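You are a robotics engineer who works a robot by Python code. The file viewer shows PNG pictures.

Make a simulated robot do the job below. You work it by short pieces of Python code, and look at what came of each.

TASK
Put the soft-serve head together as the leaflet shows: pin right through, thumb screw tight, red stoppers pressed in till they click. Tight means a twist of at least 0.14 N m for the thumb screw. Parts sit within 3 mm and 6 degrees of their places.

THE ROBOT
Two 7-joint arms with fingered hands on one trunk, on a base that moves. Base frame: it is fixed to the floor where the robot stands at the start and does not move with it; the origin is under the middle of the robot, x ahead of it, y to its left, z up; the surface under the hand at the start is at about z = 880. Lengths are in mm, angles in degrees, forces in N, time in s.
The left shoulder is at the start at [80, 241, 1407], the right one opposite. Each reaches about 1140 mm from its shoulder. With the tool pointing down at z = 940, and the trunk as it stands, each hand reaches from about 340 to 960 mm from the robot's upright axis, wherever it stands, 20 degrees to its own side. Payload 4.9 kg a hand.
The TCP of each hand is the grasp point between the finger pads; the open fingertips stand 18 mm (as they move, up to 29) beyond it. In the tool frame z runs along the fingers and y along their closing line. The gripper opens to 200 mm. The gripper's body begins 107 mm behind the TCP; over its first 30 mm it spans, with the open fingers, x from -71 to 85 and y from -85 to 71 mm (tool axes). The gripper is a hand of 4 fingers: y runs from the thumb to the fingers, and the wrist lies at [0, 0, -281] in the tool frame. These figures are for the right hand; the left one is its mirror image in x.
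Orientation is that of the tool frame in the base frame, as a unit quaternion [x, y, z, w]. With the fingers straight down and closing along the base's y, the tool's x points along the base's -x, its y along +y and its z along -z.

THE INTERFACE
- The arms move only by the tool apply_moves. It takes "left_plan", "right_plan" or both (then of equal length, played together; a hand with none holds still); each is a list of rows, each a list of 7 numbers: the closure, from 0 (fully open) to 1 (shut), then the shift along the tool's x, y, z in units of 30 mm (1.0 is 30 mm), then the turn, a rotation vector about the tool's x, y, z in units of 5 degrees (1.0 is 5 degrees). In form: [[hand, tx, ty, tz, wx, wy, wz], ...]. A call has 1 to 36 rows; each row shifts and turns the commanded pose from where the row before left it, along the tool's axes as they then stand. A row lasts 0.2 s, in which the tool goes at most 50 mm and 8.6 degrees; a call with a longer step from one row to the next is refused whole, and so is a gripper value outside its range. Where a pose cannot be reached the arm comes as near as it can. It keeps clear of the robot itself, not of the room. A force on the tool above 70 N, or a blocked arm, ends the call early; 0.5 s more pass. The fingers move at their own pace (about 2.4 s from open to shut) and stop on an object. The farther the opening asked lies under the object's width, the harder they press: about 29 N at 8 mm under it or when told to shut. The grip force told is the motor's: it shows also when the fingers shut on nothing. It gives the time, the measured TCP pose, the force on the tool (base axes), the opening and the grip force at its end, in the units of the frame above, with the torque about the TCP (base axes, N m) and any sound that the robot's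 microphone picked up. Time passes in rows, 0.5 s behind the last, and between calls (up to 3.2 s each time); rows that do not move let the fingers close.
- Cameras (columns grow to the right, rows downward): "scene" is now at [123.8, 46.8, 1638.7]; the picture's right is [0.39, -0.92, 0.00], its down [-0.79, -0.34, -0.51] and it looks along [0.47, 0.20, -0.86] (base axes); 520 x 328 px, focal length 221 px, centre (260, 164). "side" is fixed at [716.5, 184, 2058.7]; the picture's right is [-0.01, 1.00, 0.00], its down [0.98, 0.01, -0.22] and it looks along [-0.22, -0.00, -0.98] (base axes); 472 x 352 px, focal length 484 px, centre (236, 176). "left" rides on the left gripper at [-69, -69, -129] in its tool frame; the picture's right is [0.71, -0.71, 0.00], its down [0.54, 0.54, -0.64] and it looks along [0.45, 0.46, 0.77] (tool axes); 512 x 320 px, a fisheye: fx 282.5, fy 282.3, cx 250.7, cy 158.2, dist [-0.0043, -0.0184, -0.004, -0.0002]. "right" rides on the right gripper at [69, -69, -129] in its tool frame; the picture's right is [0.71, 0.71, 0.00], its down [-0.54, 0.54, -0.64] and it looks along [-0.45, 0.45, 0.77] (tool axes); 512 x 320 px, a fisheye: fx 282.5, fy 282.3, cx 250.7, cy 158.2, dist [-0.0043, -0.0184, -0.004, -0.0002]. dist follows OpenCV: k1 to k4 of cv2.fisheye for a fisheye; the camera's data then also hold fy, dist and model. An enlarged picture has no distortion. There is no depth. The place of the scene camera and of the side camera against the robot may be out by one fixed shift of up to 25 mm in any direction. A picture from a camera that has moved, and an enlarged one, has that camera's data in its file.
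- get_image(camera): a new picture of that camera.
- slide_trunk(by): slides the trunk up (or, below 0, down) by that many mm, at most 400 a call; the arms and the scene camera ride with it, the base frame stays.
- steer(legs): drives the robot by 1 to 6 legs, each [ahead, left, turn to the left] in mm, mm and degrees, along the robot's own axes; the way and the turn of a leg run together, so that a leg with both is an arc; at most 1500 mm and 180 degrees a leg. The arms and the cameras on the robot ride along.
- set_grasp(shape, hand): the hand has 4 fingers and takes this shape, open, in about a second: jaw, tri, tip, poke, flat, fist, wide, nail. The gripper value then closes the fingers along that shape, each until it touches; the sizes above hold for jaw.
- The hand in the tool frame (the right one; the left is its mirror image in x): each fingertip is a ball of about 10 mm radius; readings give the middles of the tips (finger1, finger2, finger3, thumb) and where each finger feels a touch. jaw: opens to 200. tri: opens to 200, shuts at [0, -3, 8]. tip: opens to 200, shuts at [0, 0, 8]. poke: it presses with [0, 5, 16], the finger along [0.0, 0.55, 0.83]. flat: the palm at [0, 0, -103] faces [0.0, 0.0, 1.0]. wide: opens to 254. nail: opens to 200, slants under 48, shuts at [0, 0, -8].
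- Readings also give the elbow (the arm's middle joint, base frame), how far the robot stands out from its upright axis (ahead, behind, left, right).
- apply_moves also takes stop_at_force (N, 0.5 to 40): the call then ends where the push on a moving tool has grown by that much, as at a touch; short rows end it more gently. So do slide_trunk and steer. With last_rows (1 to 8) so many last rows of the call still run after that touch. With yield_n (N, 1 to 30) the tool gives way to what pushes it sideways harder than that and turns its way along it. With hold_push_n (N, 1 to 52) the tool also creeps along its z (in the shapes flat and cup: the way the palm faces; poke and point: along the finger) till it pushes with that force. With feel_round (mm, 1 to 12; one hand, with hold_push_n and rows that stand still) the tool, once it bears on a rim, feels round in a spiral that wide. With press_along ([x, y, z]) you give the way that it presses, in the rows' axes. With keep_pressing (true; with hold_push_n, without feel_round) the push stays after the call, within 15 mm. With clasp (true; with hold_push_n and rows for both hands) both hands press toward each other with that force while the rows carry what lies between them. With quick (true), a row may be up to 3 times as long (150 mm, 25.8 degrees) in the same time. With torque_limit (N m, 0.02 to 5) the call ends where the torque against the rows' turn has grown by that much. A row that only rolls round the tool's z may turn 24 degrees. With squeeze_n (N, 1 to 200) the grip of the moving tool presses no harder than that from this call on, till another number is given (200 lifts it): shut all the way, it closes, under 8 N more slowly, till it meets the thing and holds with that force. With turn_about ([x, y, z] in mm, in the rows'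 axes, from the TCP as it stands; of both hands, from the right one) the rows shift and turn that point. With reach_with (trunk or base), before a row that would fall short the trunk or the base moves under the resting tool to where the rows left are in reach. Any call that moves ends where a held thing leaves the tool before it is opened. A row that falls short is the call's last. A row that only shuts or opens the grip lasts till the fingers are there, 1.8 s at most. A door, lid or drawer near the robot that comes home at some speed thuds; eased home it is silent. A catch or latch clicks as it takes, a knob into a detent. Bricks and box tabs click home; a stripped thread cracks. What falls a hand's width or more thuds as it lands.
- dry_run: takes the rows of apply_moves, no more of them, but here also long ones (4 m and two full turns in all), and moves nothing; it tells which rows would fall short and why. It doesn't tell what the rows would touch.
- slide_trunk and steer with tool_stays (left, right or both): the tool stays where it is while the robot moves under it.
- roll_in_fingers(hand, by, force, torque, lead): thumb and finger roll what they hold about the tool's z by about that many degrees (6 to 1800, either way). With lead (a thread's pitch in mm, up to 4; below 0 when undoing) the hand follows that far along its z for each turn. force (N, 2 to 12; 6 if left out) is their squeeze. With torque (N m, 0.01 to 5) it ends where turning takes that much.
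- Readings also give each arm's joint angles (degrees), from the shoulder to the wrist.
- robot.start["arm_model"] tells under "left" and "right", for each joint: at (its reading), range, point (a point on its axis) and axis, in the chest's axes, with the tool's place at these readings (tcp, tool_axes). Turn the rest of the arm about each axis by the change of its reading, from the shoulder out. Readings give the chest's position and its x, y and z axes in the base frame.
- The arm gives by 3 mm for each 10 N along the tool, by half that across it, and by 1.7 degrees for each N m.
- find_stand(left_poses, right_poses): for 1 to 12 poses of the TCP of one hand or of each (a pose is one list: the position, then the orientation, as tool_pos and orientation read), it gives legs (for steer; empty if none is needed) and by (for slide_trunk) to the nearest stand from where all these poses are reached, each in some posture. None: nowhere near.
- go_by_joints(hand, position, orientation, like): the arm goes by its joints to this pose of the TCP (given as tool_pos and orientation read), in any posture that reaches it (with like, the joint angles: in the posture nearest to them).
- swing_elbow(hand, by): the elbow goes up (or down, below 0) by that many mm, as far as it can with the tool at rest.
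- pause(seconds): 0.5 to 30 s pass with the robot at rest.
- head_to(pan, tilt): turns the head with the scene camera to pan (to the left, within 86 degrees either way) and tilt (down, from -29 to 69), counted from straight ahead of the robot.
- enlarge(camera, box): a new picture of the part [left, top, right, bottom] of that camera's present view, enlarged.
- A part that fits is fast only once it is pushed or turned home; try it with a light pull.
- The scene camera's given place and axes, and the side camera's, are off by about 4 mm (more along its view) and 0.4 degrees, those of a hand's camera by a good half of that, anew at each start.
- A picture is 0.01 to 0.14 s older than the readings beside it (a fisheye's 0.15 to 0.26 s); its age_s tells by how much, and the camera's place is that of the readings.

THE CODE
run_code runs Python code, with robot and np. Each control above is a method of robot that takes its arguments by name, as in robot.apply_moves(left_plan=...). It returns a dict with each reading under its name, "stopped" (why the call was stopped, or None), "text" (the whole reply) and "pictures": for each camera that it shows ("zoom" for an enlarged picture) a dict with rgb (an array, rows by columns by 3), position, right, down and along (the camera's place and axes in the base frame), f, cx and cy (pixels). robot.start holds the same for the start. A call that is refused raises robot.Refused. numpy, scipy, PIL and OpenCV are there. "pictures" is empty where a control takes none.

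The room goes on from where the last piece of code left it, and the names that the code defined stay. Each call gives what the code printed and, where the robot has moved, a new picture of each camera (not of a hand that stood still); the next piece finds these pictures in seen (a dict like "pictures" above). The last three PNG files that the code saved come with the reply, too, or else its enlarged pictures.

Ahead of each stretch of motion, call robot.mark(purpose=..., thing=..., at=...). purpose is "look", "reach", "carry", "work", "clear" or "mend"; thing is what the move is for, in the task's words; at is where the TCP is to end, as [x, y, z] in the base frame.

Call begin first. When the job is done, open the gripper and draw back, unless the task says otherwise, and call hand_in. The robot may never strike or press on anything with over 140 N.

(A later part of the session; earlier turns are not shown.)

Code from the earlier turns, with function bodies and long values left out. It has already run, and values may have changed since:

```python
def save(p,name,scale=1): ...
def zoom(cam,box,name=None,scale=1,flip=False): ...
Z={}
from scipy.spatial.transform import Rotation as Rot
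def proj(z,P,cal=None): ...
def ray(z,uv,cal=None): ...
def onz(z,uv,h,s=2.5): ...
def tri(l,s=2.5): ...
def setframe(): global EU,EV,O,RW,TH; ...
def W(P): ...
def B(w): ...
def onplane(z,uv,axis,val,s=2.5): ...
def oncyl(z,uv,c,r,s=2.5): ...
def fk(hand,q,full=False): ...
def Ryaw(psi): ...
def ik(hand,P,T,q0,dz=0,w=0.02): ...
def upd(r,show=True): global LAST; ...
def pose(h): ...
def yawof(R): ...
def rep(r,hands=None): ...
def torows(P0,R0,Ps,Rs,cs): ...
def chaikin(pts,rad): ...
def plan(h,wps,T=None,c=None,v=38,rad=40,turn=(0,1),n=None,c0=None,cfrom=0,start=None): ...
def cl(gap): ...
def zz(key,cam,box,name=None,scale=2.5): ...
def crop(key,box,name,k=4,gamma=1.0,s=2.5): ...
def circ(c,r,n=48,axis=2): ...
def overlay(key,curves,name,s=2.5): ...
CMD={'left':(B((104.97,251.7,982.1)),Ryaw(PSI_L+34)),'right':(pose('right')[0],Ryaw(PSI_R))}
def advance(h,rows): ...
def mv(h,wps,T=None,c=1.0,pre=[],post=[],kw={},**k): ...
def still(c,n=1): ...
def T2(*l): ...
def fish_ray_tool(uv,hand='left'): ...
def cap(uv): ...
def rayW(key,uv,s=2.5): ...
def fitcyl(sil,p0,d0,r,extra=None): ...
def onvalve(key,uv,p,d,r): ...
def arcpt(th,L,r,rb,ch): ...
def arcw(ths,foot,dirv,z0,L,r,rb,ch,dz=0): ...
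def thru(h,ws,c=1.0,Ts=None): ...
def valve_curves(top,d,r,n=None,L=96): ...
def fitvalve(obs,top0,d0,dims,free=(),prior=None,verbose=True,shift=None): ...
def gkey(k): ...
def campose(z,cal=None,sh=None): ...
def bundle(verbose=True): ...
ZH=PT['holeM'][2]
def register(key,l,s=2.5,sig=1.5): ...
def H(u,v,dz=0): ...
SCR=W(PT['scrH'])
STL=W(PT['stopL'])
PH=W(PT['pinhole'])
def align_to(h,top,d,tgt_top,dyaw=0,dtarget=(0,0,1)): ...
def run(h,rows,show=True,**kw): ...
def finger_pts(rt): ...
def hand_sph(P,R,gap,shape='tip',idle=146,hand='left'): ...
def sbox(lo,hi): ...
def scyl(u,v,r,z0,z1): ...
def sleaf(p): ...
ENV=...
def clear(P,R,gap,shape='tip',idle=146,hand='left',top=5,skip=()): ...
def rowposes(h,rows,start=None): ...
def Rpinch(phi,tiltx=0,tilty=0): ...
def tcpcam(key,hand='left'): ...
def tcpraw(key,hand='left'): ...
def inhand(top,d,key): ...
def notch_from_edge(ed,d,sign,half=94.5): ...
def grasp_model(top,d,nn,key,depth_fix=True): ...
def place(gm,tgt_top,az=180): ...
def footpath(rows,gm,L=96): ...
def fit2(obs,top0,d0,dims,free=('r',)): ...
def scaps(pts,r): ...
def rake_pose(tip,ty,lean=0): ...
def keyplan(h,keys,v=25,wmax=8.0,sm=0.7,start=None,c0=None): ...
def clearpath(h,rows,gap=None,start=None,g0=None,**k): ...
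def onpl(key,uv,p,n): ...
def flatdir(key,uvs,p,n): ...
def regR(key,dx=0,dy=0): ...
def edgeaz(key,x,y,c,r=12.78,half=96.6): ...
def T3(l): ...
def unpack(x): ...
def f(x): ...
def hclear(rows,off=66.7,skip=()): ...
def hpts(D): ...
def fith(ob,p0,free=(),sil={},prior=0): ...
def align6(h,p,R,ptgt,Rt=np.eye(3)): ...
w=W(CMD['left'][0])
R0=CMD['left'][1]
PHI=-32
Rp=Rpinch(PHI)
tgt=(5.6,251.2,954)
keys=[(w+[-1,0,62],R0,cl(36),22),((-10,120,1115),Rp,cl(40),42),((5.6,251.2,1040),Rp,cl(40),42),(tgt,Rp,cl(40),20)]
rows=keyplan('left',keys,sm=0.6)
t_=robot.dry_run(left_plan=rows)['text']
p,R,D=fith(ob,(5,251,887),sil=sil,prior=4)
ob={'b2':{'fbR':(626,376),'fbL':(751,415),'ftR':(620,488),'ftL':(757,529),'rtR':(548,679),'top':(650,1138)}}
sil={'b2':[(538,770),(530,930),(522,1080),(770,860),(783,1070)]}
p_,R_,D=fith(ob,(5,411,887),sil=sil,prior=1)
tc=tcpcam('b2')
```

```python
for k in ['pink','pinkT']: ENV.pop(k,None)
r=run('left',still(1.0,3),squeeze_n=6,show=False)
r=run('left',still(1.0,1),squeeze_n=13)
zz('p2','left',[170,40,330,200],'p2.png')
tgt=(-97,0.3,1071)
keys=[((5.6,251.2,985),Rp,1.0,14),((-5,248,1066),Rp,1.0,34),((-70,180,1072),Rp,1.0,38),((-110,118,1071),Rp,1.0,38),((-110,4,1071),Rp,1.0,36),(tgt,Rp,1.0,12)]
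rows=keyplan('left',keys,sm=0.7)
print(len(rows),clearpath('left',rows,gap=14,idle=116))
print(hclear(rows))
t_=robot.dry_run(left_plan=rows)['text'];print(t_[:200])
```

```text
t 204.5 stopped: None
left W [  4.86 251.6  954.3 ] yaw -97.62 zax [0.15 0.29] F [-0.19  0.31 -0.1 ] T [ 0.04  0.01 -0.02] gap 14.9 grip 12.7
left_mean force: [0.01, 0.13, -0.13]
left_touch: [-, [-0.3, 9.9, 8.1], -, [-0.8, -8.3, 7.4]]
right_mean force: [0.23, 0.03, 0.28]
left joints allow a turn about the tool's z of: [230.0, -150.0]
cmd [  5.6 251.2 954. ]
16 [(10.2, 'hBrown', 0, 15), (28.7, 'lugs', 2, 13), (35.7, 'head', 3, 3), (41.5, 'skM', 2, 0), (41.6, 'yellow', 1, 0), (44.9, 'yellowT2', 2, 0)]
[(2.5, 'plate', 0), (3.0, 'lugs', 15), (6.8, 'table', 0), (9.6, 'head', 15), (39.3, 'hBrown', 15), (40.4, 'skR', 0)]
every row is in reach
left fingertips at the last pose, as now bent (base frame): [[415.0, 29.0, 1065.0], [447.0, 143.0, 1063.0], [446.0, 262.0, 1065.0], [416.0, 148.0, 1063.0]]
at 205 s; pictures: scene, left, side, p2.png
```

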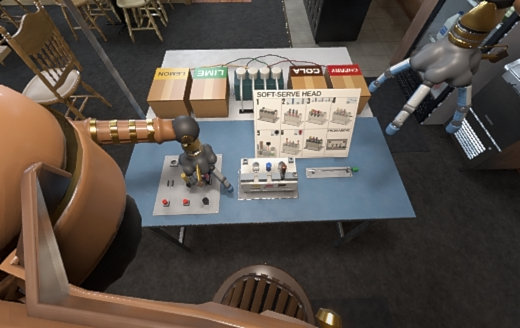

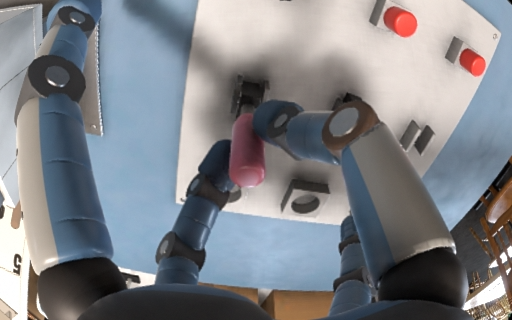

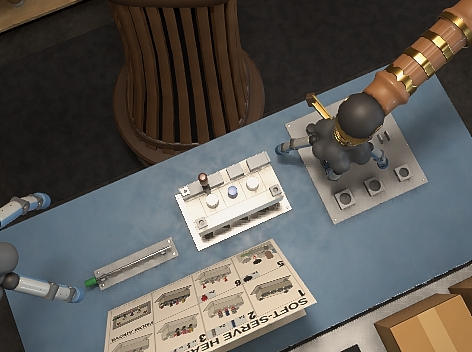

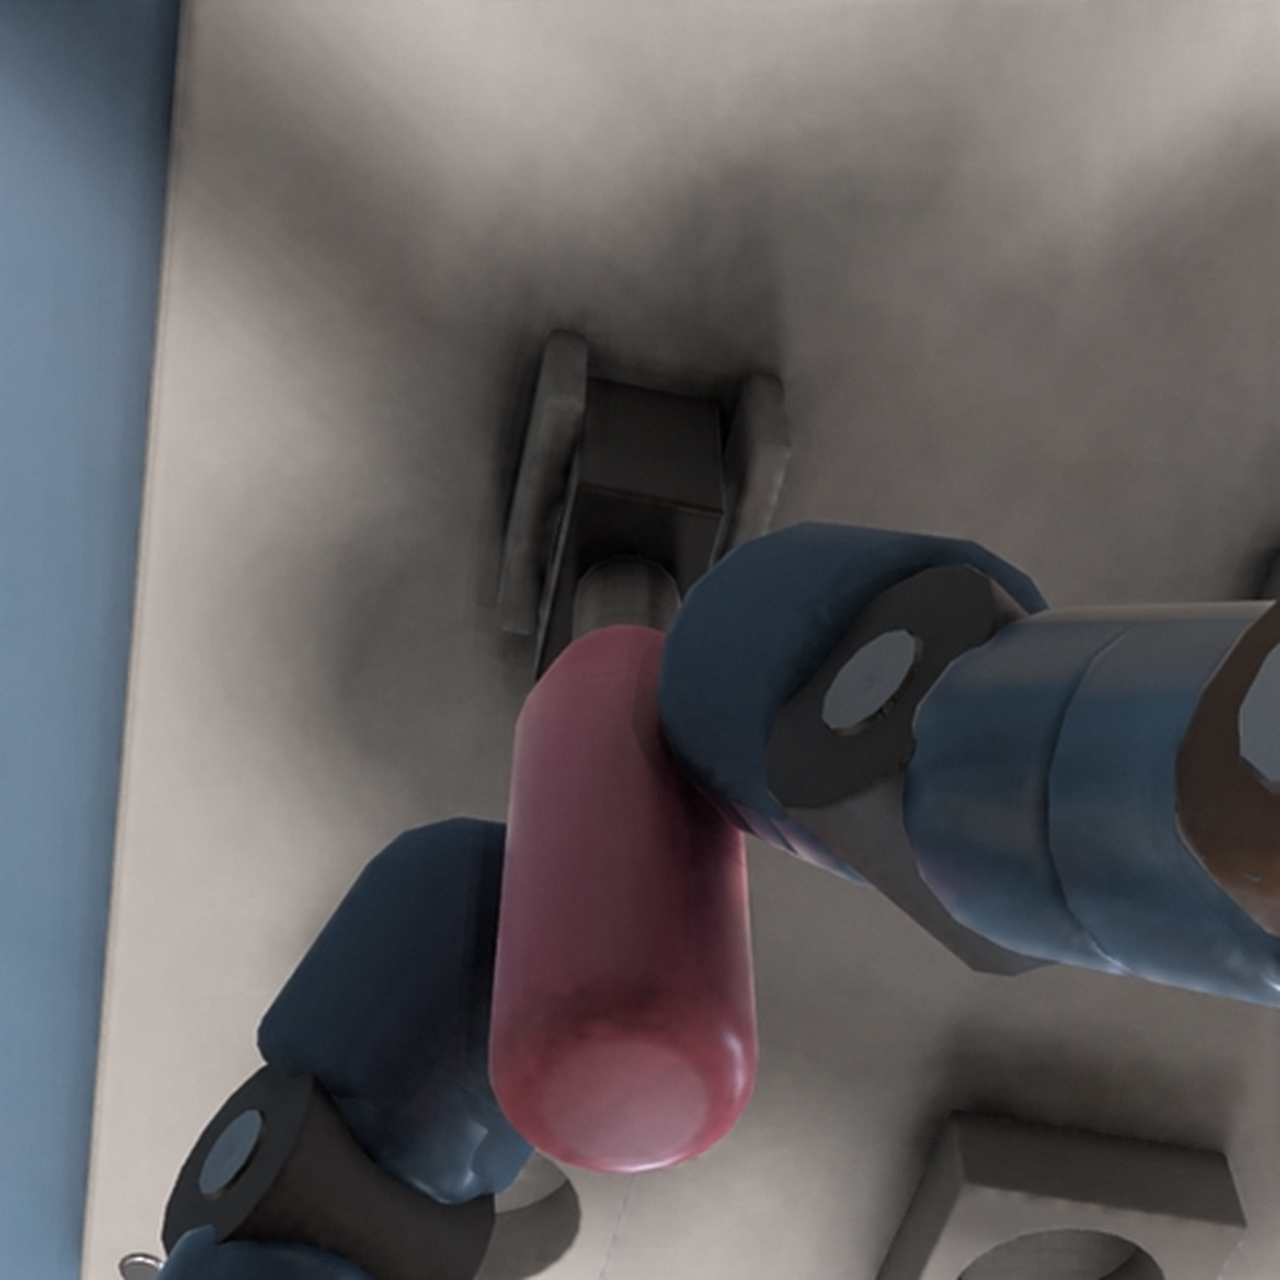

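```python
def scaled(p,key,zb=887.3):
    cam=W(campose(Z[key])[0]);return cam+(p-cam)*(zb-cam[2])/(p[2]-cam[2])
ob={'p2':{'fbR':(587,377),'fbL':(717,403),'ftR':(580,484),'ftL':(723,513),'rtR':(535,678),'top':(621,1102)}}
sil={'p2':[(513,750),(502,900),(492,1050),(748,860),(757,1050)]}
p,R,D=fith(ob,(5,251,887),sil=sil,prior=1.5)
p=scaled(p,'p2');tc=tcpcam('p2');print(p,tc)
# handle pose relative to the commanded pose
pc=p-tc+W(CMD['left'][0]);pc[2]=887.3
w1,R1=align6('left',pc,R,(-68,0.3,ZH+3.5));print(w1)
robot.mark(purpose='carry',thing='pink handle',at=[float(x) for x in B(w1+[27,0,-2])])
keys=[((5.6,251.2,985),Rp,1.0,14),((-5,248,1066),Rp,1.0,34),((-70,180,1072),R1,1.0,38),((-110,118,1071),R1,1.0,38),((-111,w1[1]+3,1070),R1,1.0,36),(w1+[-32,0,0],R1,1.0,12)]
rows=keyplan('left',keys,sm=0.7)
print(len(rows),clearpath('left',rows,gap=14,idle=116));print(hclear(rows))
r=run('left',rows,show=False)
rows=thru('left',[w1+[x,0,0] for x in (-27,-22,-17,-12,-7,-3,0)],c=1.0)
r=run('left',rows,stop_at_force=2.5)
zz('p3','left',[160,40,340,220],'p3.png')
zz('rj','right',[250,170,310,230],'rj.png')
```

```text
rms 0.12 base [  5.89 249.58 891.97] rot [ 0.26 -0.24 -0.14] {} hole [  5.85 249.53 902.97] tip [ 43.4  249.44 902.02]
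[  8.23 250.1  887.3 ] [  5.44 250.34 955.41]
[ -70.51    0.83 1071.9 ]
16 [(13.7, 'hBrown', 0, 15), (27.7, 'lugs', 2, 13), (35.8, 'head', 3, 3), (41.4, 'skM', 2, 0), (41.6, 'yellow', 1, 0), (44.8, 'yellowT2', 2, 0)]
[(2.4, 'plate', 0), (6.7, 'table', 0), (8.5, 'lugs', 15), (11.1, 'head', 15), (40.4, 'skR', 0), (41.6, 'hBrown', 15)]
t 209.9 stopped: None
left W [ -72.24    0.9  1072.4 ] yaw -97.38 zax [-0.15 -0.29] F [ 0.01 -0.22  0.4 ] T [0.05 0.01 0.03] gap 14.9 grip 12.6
left_touch: [-, [0.0, 10.1, 7.6], -, [-0.8, -8.1, 7.8]]
left joints allow a turn about the tool's z of: [260.0, -110.0]
cmd [ -70.51    0.83 1071.9 ]
at 210 s; pictures: scene, left, side, p3.png, rj.png
```

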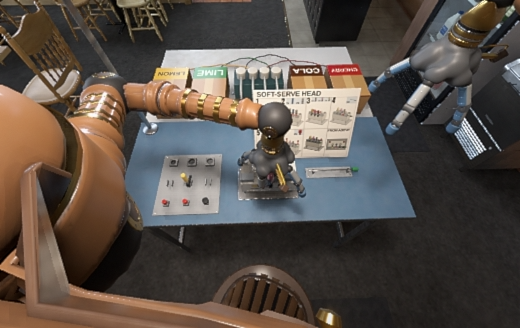

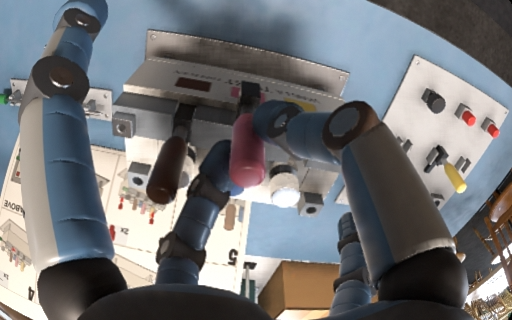

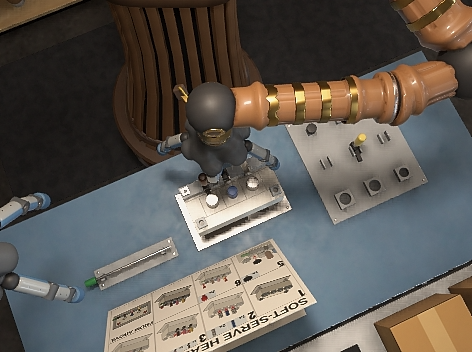

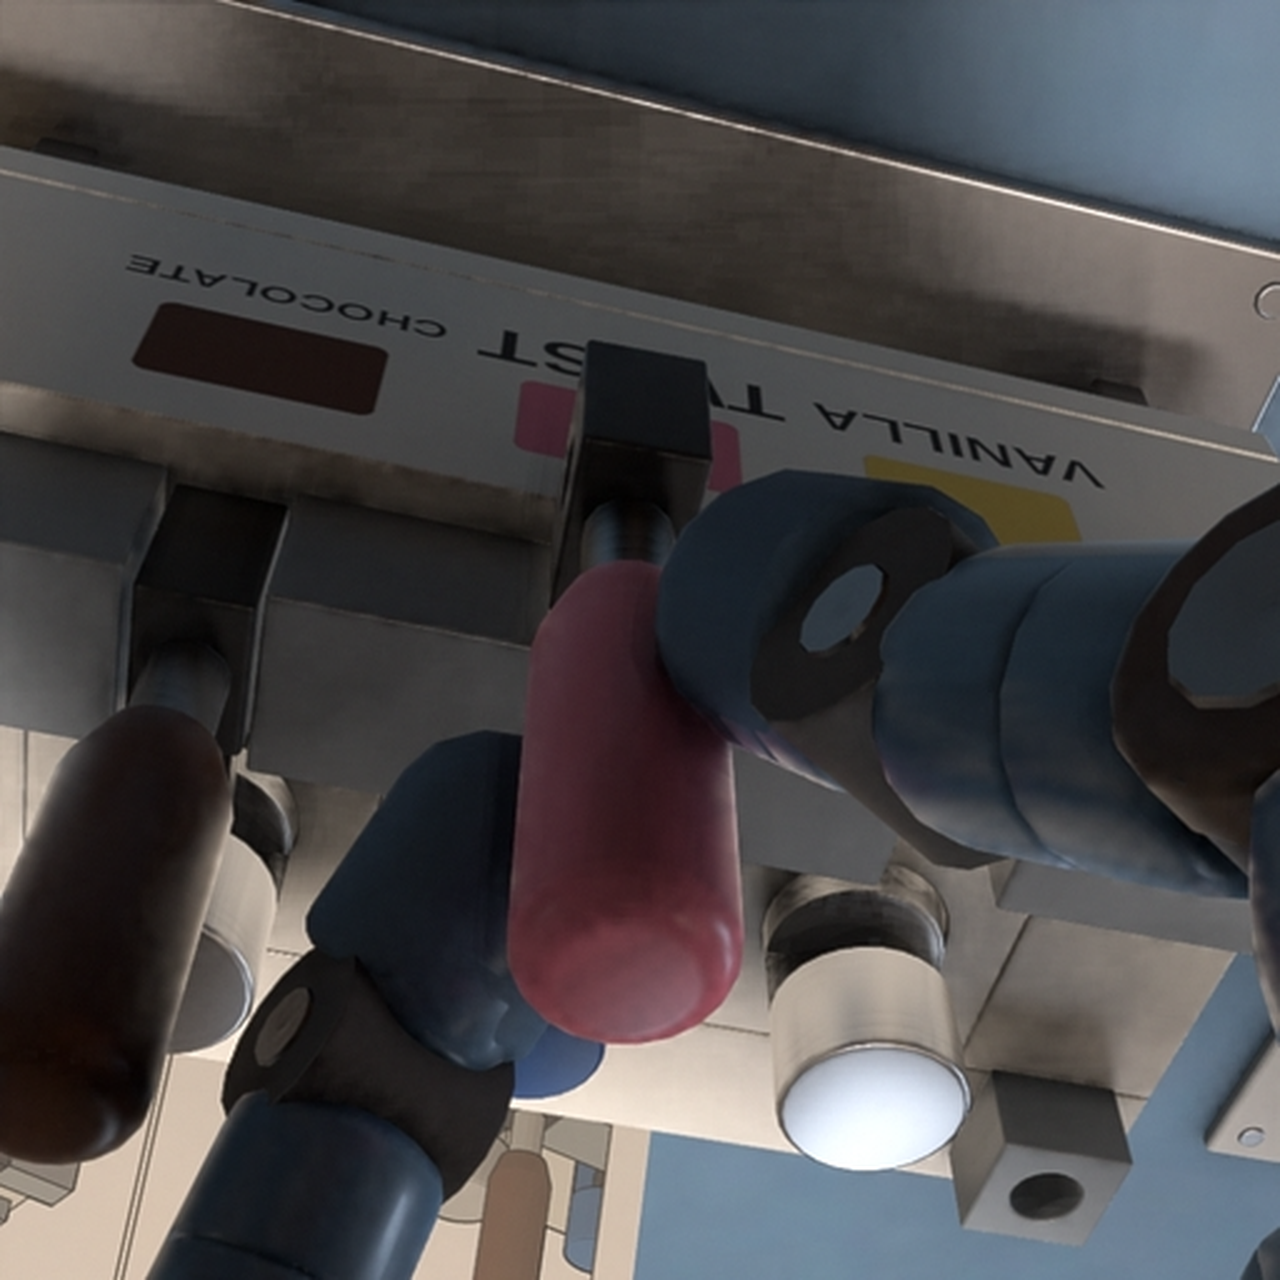

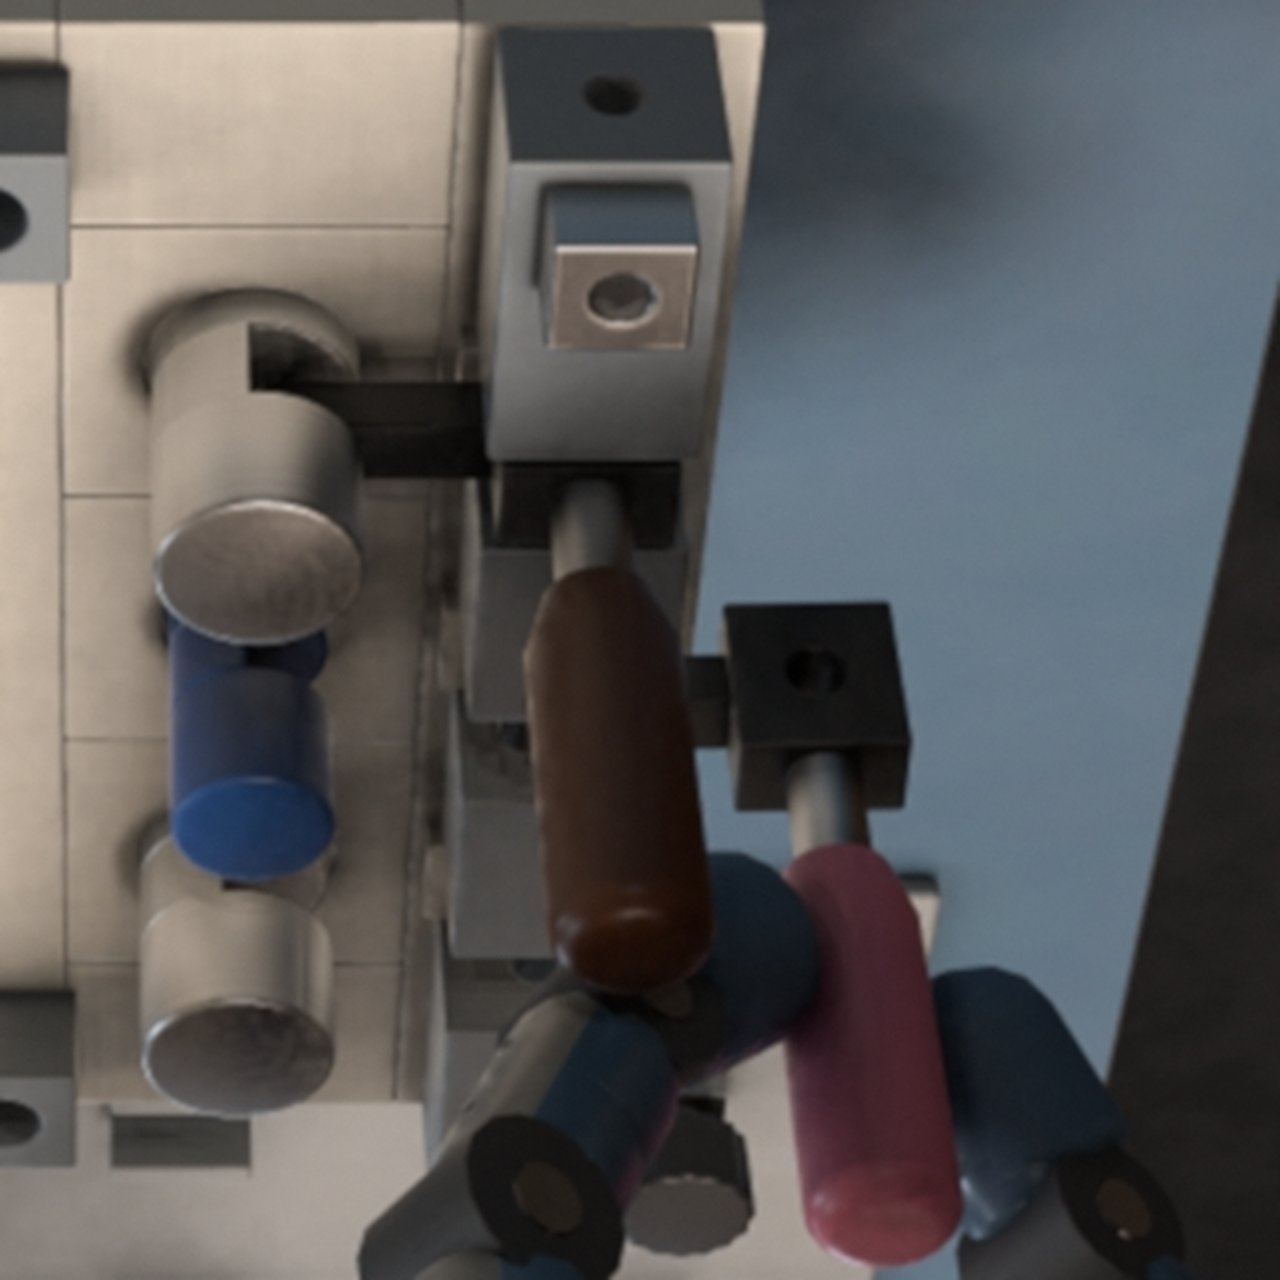

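```python
register('rj',[(SCR,(622,297)),(PH,(612,95)),(H(-59,-105),(764,22)),((-28.3,-40,1025.3),(482,548)),((-53.5,-105,1025.3),(732,162)),((-28.3,-105,1025.3),(510,161)),((-53.5,-56,1025.3),(699,459)),((-28.3,-56,1025.3),(488,459)),((-28.3,-8,1025.3),(470,720)),((-28.3,8,1025.3),(464,800)),((-28.3,40,1025.3),(453,958))])
register('p3',[(STL,(1046,1196)),((-28.3,56,1025.3),(1000,906)),((-28.3,40,1025.3),(877,883)),((-53.5,-40,1025.3),(268,597)),((-28.3,-40,1025.3),(249,768)),(H(-53.5,-40),(290,500)),(H(-53.5,-56),(166,466)),((-53.5,-56,1025.3),(122,566)),(H(-53.5,-8),(551,545)),((0,48,1037),(873,1106))])
ob={'rj':{'fbR':(888,602),'rbR':(724,604),'ftR':(911,740),'rtR':(743,743),'ftL':(903,807),'rtL':(736,810),'holeR':(815,670),'top':(885,1223)},
    'p3':{'fbR':(588,341),'fbL':(704,361),'ftR':(583,439),'ftL':(710,461),'rtR':(551,607),'top':(623,982)}}
sil={'p3':[(527,690),(517,800),(509,930),(737,780),(742,930)],'rj':[(788,1060),(802,1180),(941,1050),(958,1180)]}
p,R,D=fith(ob,(-68,0,1005),sil=sil)
print('brown:')
ob={'rj':{'ftR':(680,463),'rtR':(503,463),'ftL':(674,548),'rtL':(499,546),'top':(634,949)},
    'p3':{'fbR':(178,484),'fbL':(286,507),'ftR':(135,584),'ftL':(256,606),'rtL':(244,754)}}
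sil={'p3':[(60,770),(10,890),(226,820),(185,980)],'rj':[(532,720),(548,900),(690,720),(709,900)]}
pB,RB,D=fith(ob,(-41,-48,1002),sil=sil)
```

```text
rj shift [-1.66  0.22 -1.95] maxres 0.52
p3 shift [-0.66 -0.03 -1.06] maxres 1.04
rms 0.33 base [ -73.05   -2.83 1006.62] rot [-0.5  -0.18  1.38] {} hole [ -73.09   -2.74 1017.61] tip [ -35.55   -1.84 1016.62]
brown:
rms 0.25 base [ -40.82  -47.47 1001.95] rot [ 0.27 -0.1   1.4 ] {} hole [ -40.84  -47.53 1012.95] tip [  -3.3   -46.6  1011.91]
at 210 s; pictures: none, as the robot has not moved
```

```python
ob={'rj':{'fbR':(888,602),'rbR':(724,604),'ftR':(911,740),'rtR':(743,743),'ftL':(903,807),'rtL':(736,810),'holeR':(815,670),'top':(885,1223)},
    'p3':{'fbR':(588,341),'fbL':(704,361),'ftR':(583,439),'ftL':(710,461),'rtR':(551,607),'top':(623,982)}}
sil={'p3':[(527,690),(517,800),(509,930),(737,780),(742,930)],'rj':[(788,1060),(802,1180),(941,1050),(958,1180)]}
p,R,D=fith(ob,(-68,0,1005),sil=sil,free=('a','b','hh','top','r','hz'))
for k in ['ftR','fbR','rtR','ftL','top']:
    print(k,*T3([('rj',ob['rj'][k]),('p3',ob['p3'][k])]))
def lugc():
    o=[]
    for v0,v1 in [(-105,-56),(-40,-8),(8,40),(56,105)]:
        o.append(np.array([(-53.5,v0,1025.3),(-53.5,v1,1025.3),(-28.3,v1,1025.3),(-28.3,v0,1025.3),(-53.5,v0,1025.3),(-53.5,v0,ZH),(-53.5,v1,ZH),(-53.5,v1,1025.3)]))
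    return o
overlay('p3',lugc(),'o.png');overlay('rj',lugc(),'o2.png')
print(tcpcam('p3'))
```

```text
rms 0.35 base [ -73.06   -2.78 1006.61] rot [-0.48 -0.17  1.52] {'a': 10.55, 'b': 6.67, 'hh': 23.13, 'top': 89.97, 'r': 9.29, 'hz': 11.23} hole [ -73.1    -2.69 1017.84] tip [ -35.56   -1.7  1016.61]
ftR [ -83.31   -9.73 1030.14] [0.45 0.45]
fbR [ -83.38   -9.8  1006.81] [0.21 0.21]
rtR [ -62.35   -8.89 1029.89] [0.27 0.27]
ftL [ -83.77    3.67 1029.88] [0.47 0.47]
top [ -72.5    -2.44 1097.45] [1.06 1.06]
[ -74.06   -0.72 1072.35]
at 210 s; pictures: o.png, o2.png
```

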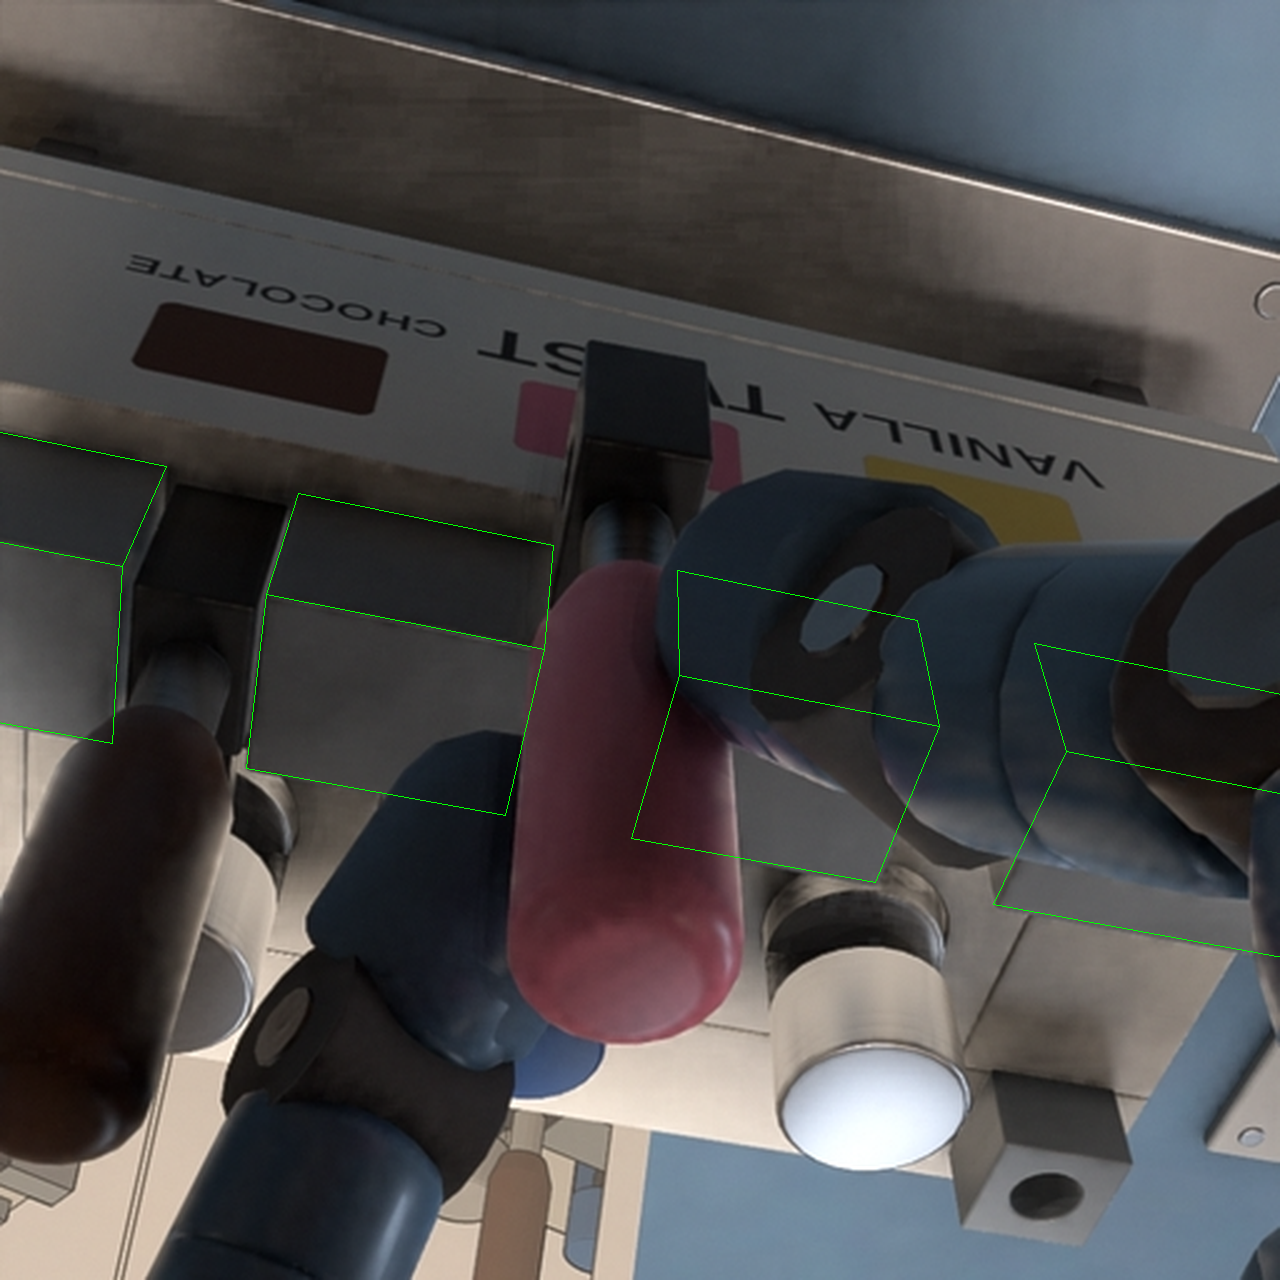

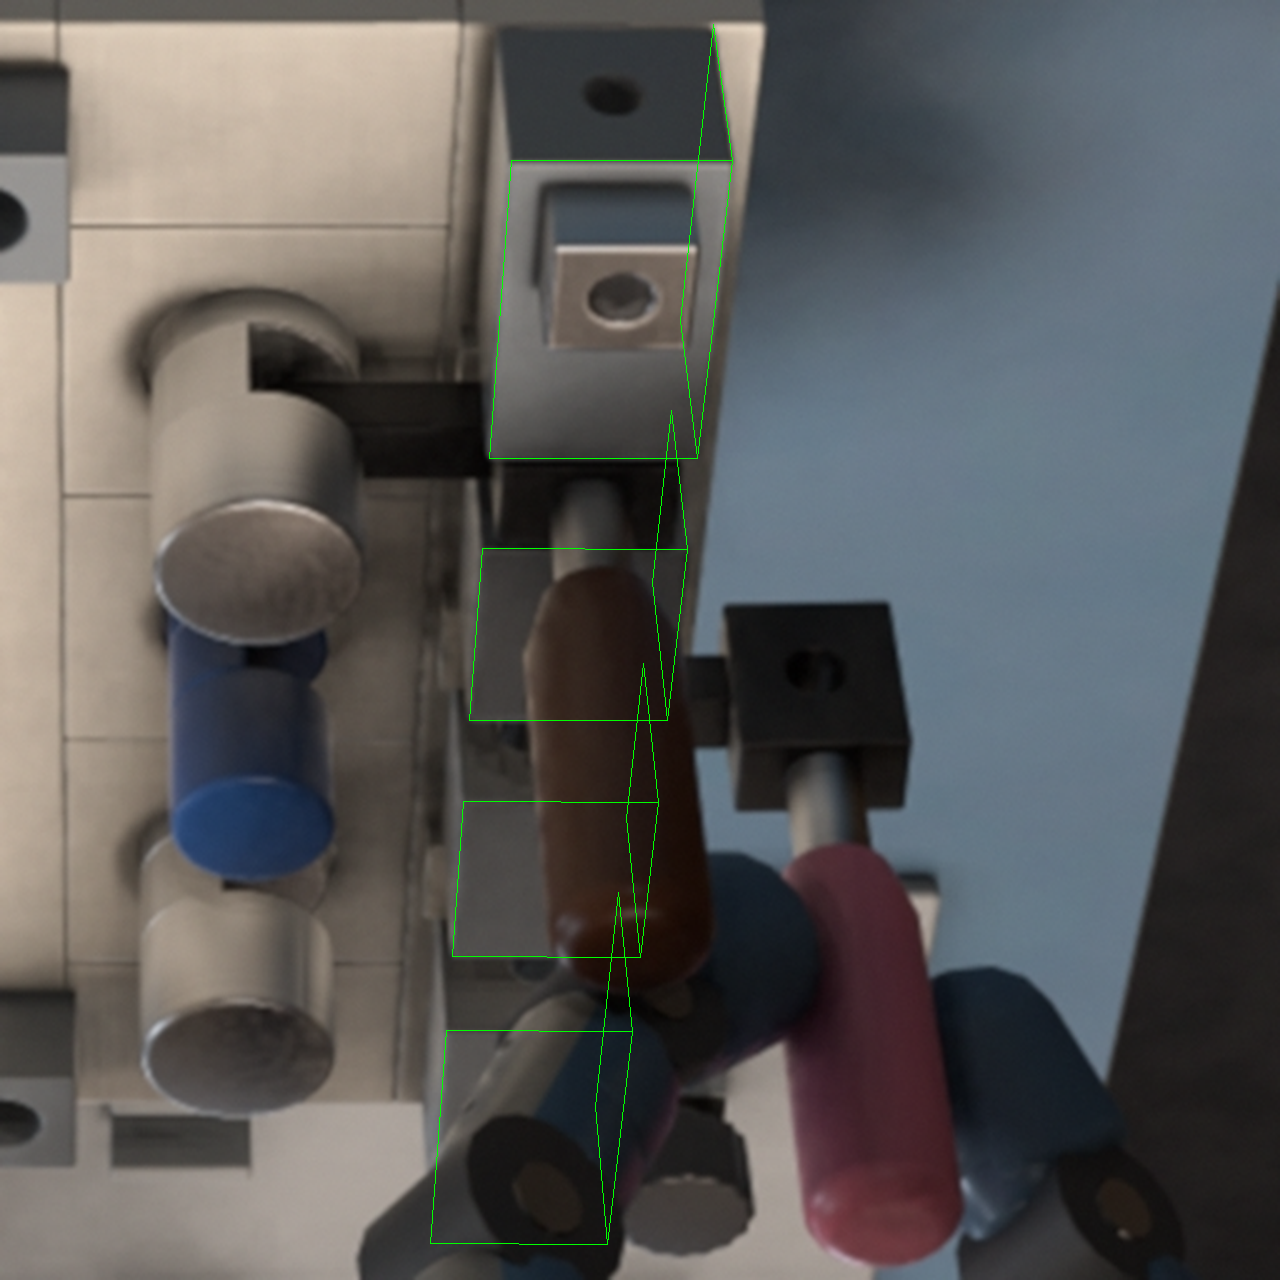

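```python
Rm=Rot.from_rotvec(np.radians([-0.3,-0.1,0.9])).as_matrix()
w0=W(CMD['left'][0])
w1,R1=align6('left',np.array([-73.05,-2.7,1006.5]),Rm,(-66.5,0,ZH+2.4));print(w1)
rows=thru('left',[w0*0.4+w1*0.6+[-1,0.5,0],w1],c=1.0,Ts=[R1]*2)
r=run('left',rows,stop_at_force=2.5)
zz('p4','left',[160,40,340,220],'p4.png')
zz('rk','right',[250,170,310,230],'rk.png')
```

```text
[ -63.79    3.15 1069.51]
t 210.7 stopped: None
left W [ -65.35    3.47 1069.2 ] yaw -98.28 zax [-0.14  0.08] F [-0.16 -0.59  0.2 ] T [-0.02  0.01 -0.01] gap 15.3 grip 13.2
left_touch: [-, [-1.2, 10.7, 8.5], -, [-0.8, -7.3, 7.8]]
left joints allow a turn about the tool's z of: [260.0, -110.0]
cmd [ -63.79    3.15 1069.51]
at 211 s; pictures: scene, left, side, p4.png, rk.png
```

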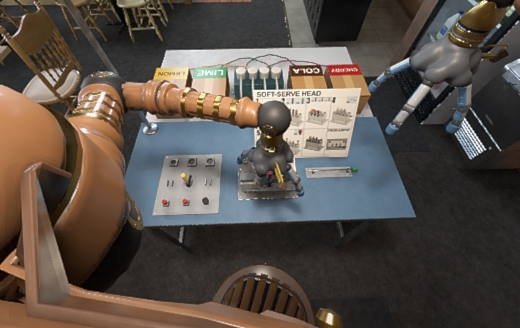

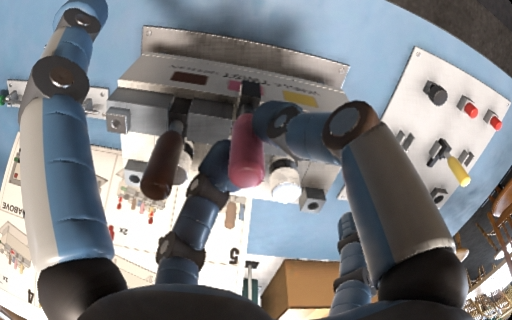

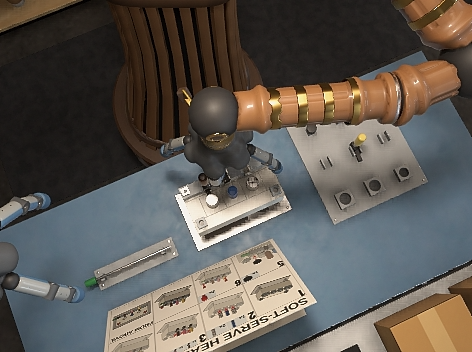

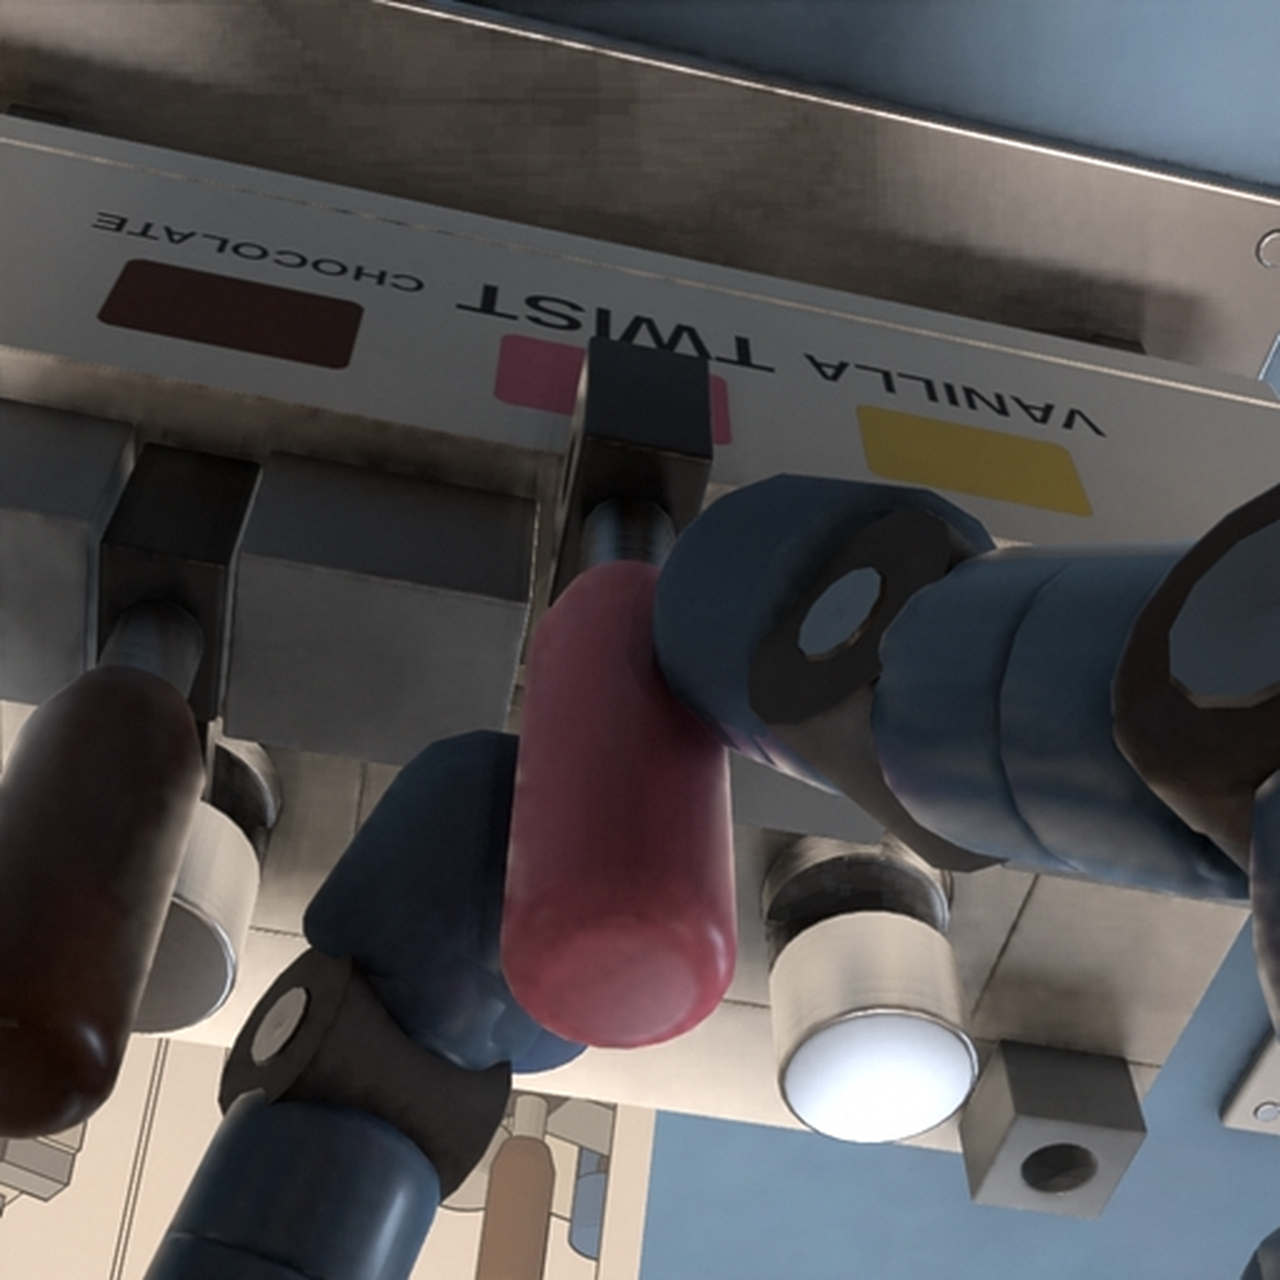

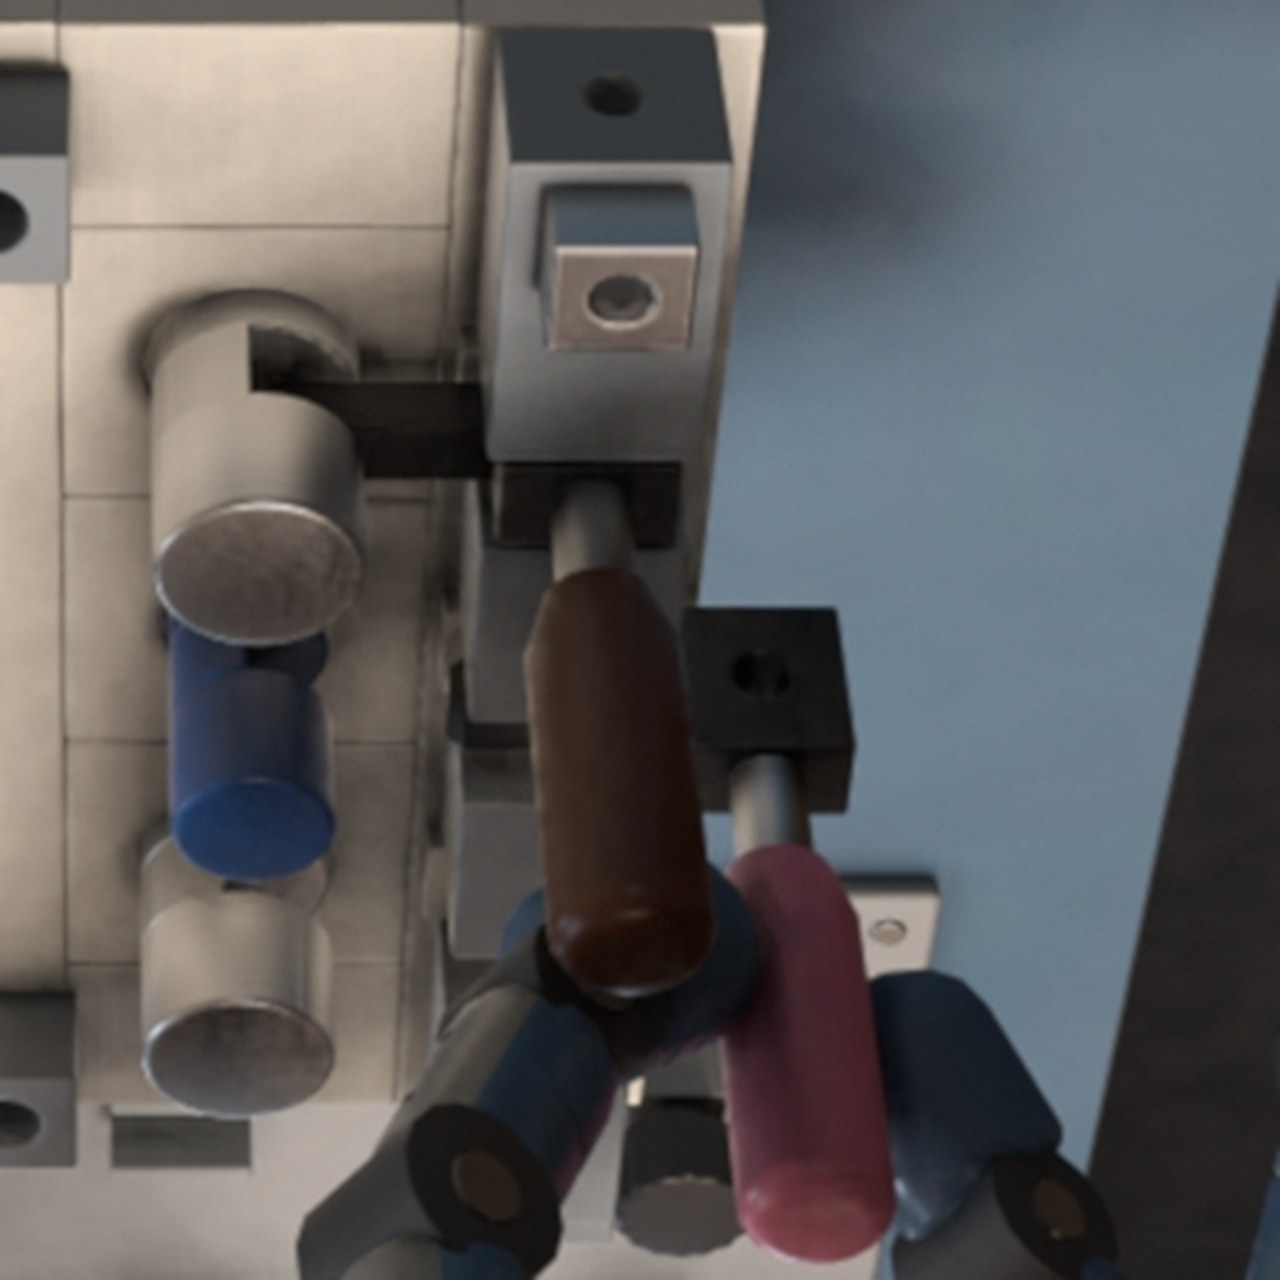

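```python
Z['rk']['sh']=Z['rj']['sh']+(Z['rj']['position']-np.array(Z['rk']['position']))
register('rk',[(SCR,(622,298)),(PH,(613,95)),(H(-59,-105),(764,23)),((-28.3,-40,1025.3),(482,549)),((-53.5,-105,1025.3),(732,163)),((-28.3,-105,1025.3),(510,162)),((-53.5,-56,1025.3),(699,460)),((-28.3,-56,1025.3),(488,460)),((-28.3,-8,1025.3),(470,722)),((-28.3,8,1025.3),(464,801)),((-28.3,40,1025.3),(453,959))])
register('p4',[(STL,(1059,1168)),((-28.3,40,1025.3),(882,842)),((-53.5,-40,1025.3),(239,556)),((-28.3,-40,1025.3),(222,735)),(H(-53.5,-40),(272,451)),(H(-53.5,-56),(134,425)),((-53.5,-56,1025.3),(88,530)),(H(-53.5,-8),(536,499)),((-53.5,-8,1025.3),(528,604)),((0,48,1037),(879,1074))])
ob={'rk':{'fbR':(835,608),'ftR':(856,745),'ftL':(848,811),'holeR':(761,674),'top':(818,1220)},
    'p4':{'fbR':(591,337),'fbL':(707,358),'ftR':(585,436),'ftL':(712,459),'rtR':(552,604),'top':(616,987)}}
sil={'p4':[(523,690),(512,800),(504,930),(731,780),(736,930)],'rk':[(724,1060),(735,1180),(876,1050),(890,1180)]}
p,R,D=fith(ob,(-68,0,1005),sil=sil)
```

```text
rk shift [-1.65  0.38 -2.53] maxres 0.49
p4 shift [-1.32  0.29 -2.02] maxres 0.92
rms 0.39 base [ -66.53    1.01 1004.35] rot [0.36 0.41 0.82] {} hole [ -66.45    0.94 1015.35] tip [ -28.92    1.48 1013.98]
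at 211 s; pictures: none, as the robot has not moved
```

```python
w=W(CMD['left'][0])
ws=[w+[0.3,-1.0,-0.2]]+[w+[x,-1.0,-0.2] for x in (1.8,4,7,11,15,19,22,24.5,26.3)]
r=run('left',thru('left',ws,c=1.0),stop_at_force=2.5)
if not r['stopped']:
    w=W(CMD['left'][0])
    r=run('left',thru('left',[w+[0,0,-0.9*i] for i in range(1,6)],c=1.0),stop_at_force=2.2)
zz('p5','left',[190,60,310,180],'p5.png')
zz('rl','right',[250,170,310,230],'rl.png')
```

```text
t 213.2 stopped: None
left W [ -37.57    1.25 1069.8 ] yaw -98.28 zax [-0.28  0.16] F [-0.69  0.42  0.  ] T [0.06 0.05 0.01] gap 15.7 grip 13.1
left_touch: [-, [-1.4, 10.7, 6.6], -, [-0.9, -7.6, 6.4]]
left joints allow a turn about the tool's z of: [250.0, -110.0]
cmd [ -37.49    2.15 1069.31]
t 214.4 stopped: stopped in row 4 (left hand): the force on the tool changed by as much as was asked; the commanded pose now lies on the row's line, as far along as the tool got
left W [ -37.79   -0.19 1067.7 ] yaw -98.28 zax [-0.28  0.16] F [-0.6  0.6  1.1] T [0.06 0.01 0.03] gap 16.2 grip 12.8
left_touch: [-, [-1.8, 11.0, 7.1], -, [-0.5, -8.2, 6.8]]
left joints allow a turn about the tool's z of: [250.0, -110.0]
stopped in row 4 (left hand): the force on the tool changed by as much as was asked; the commanded pose now lies on the row's line, as far along as the tool got
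cmd [ -37.49    2.15 1067.7 ]
at 214 s; pictures: scene, left, side, p5.png, rl.png
```

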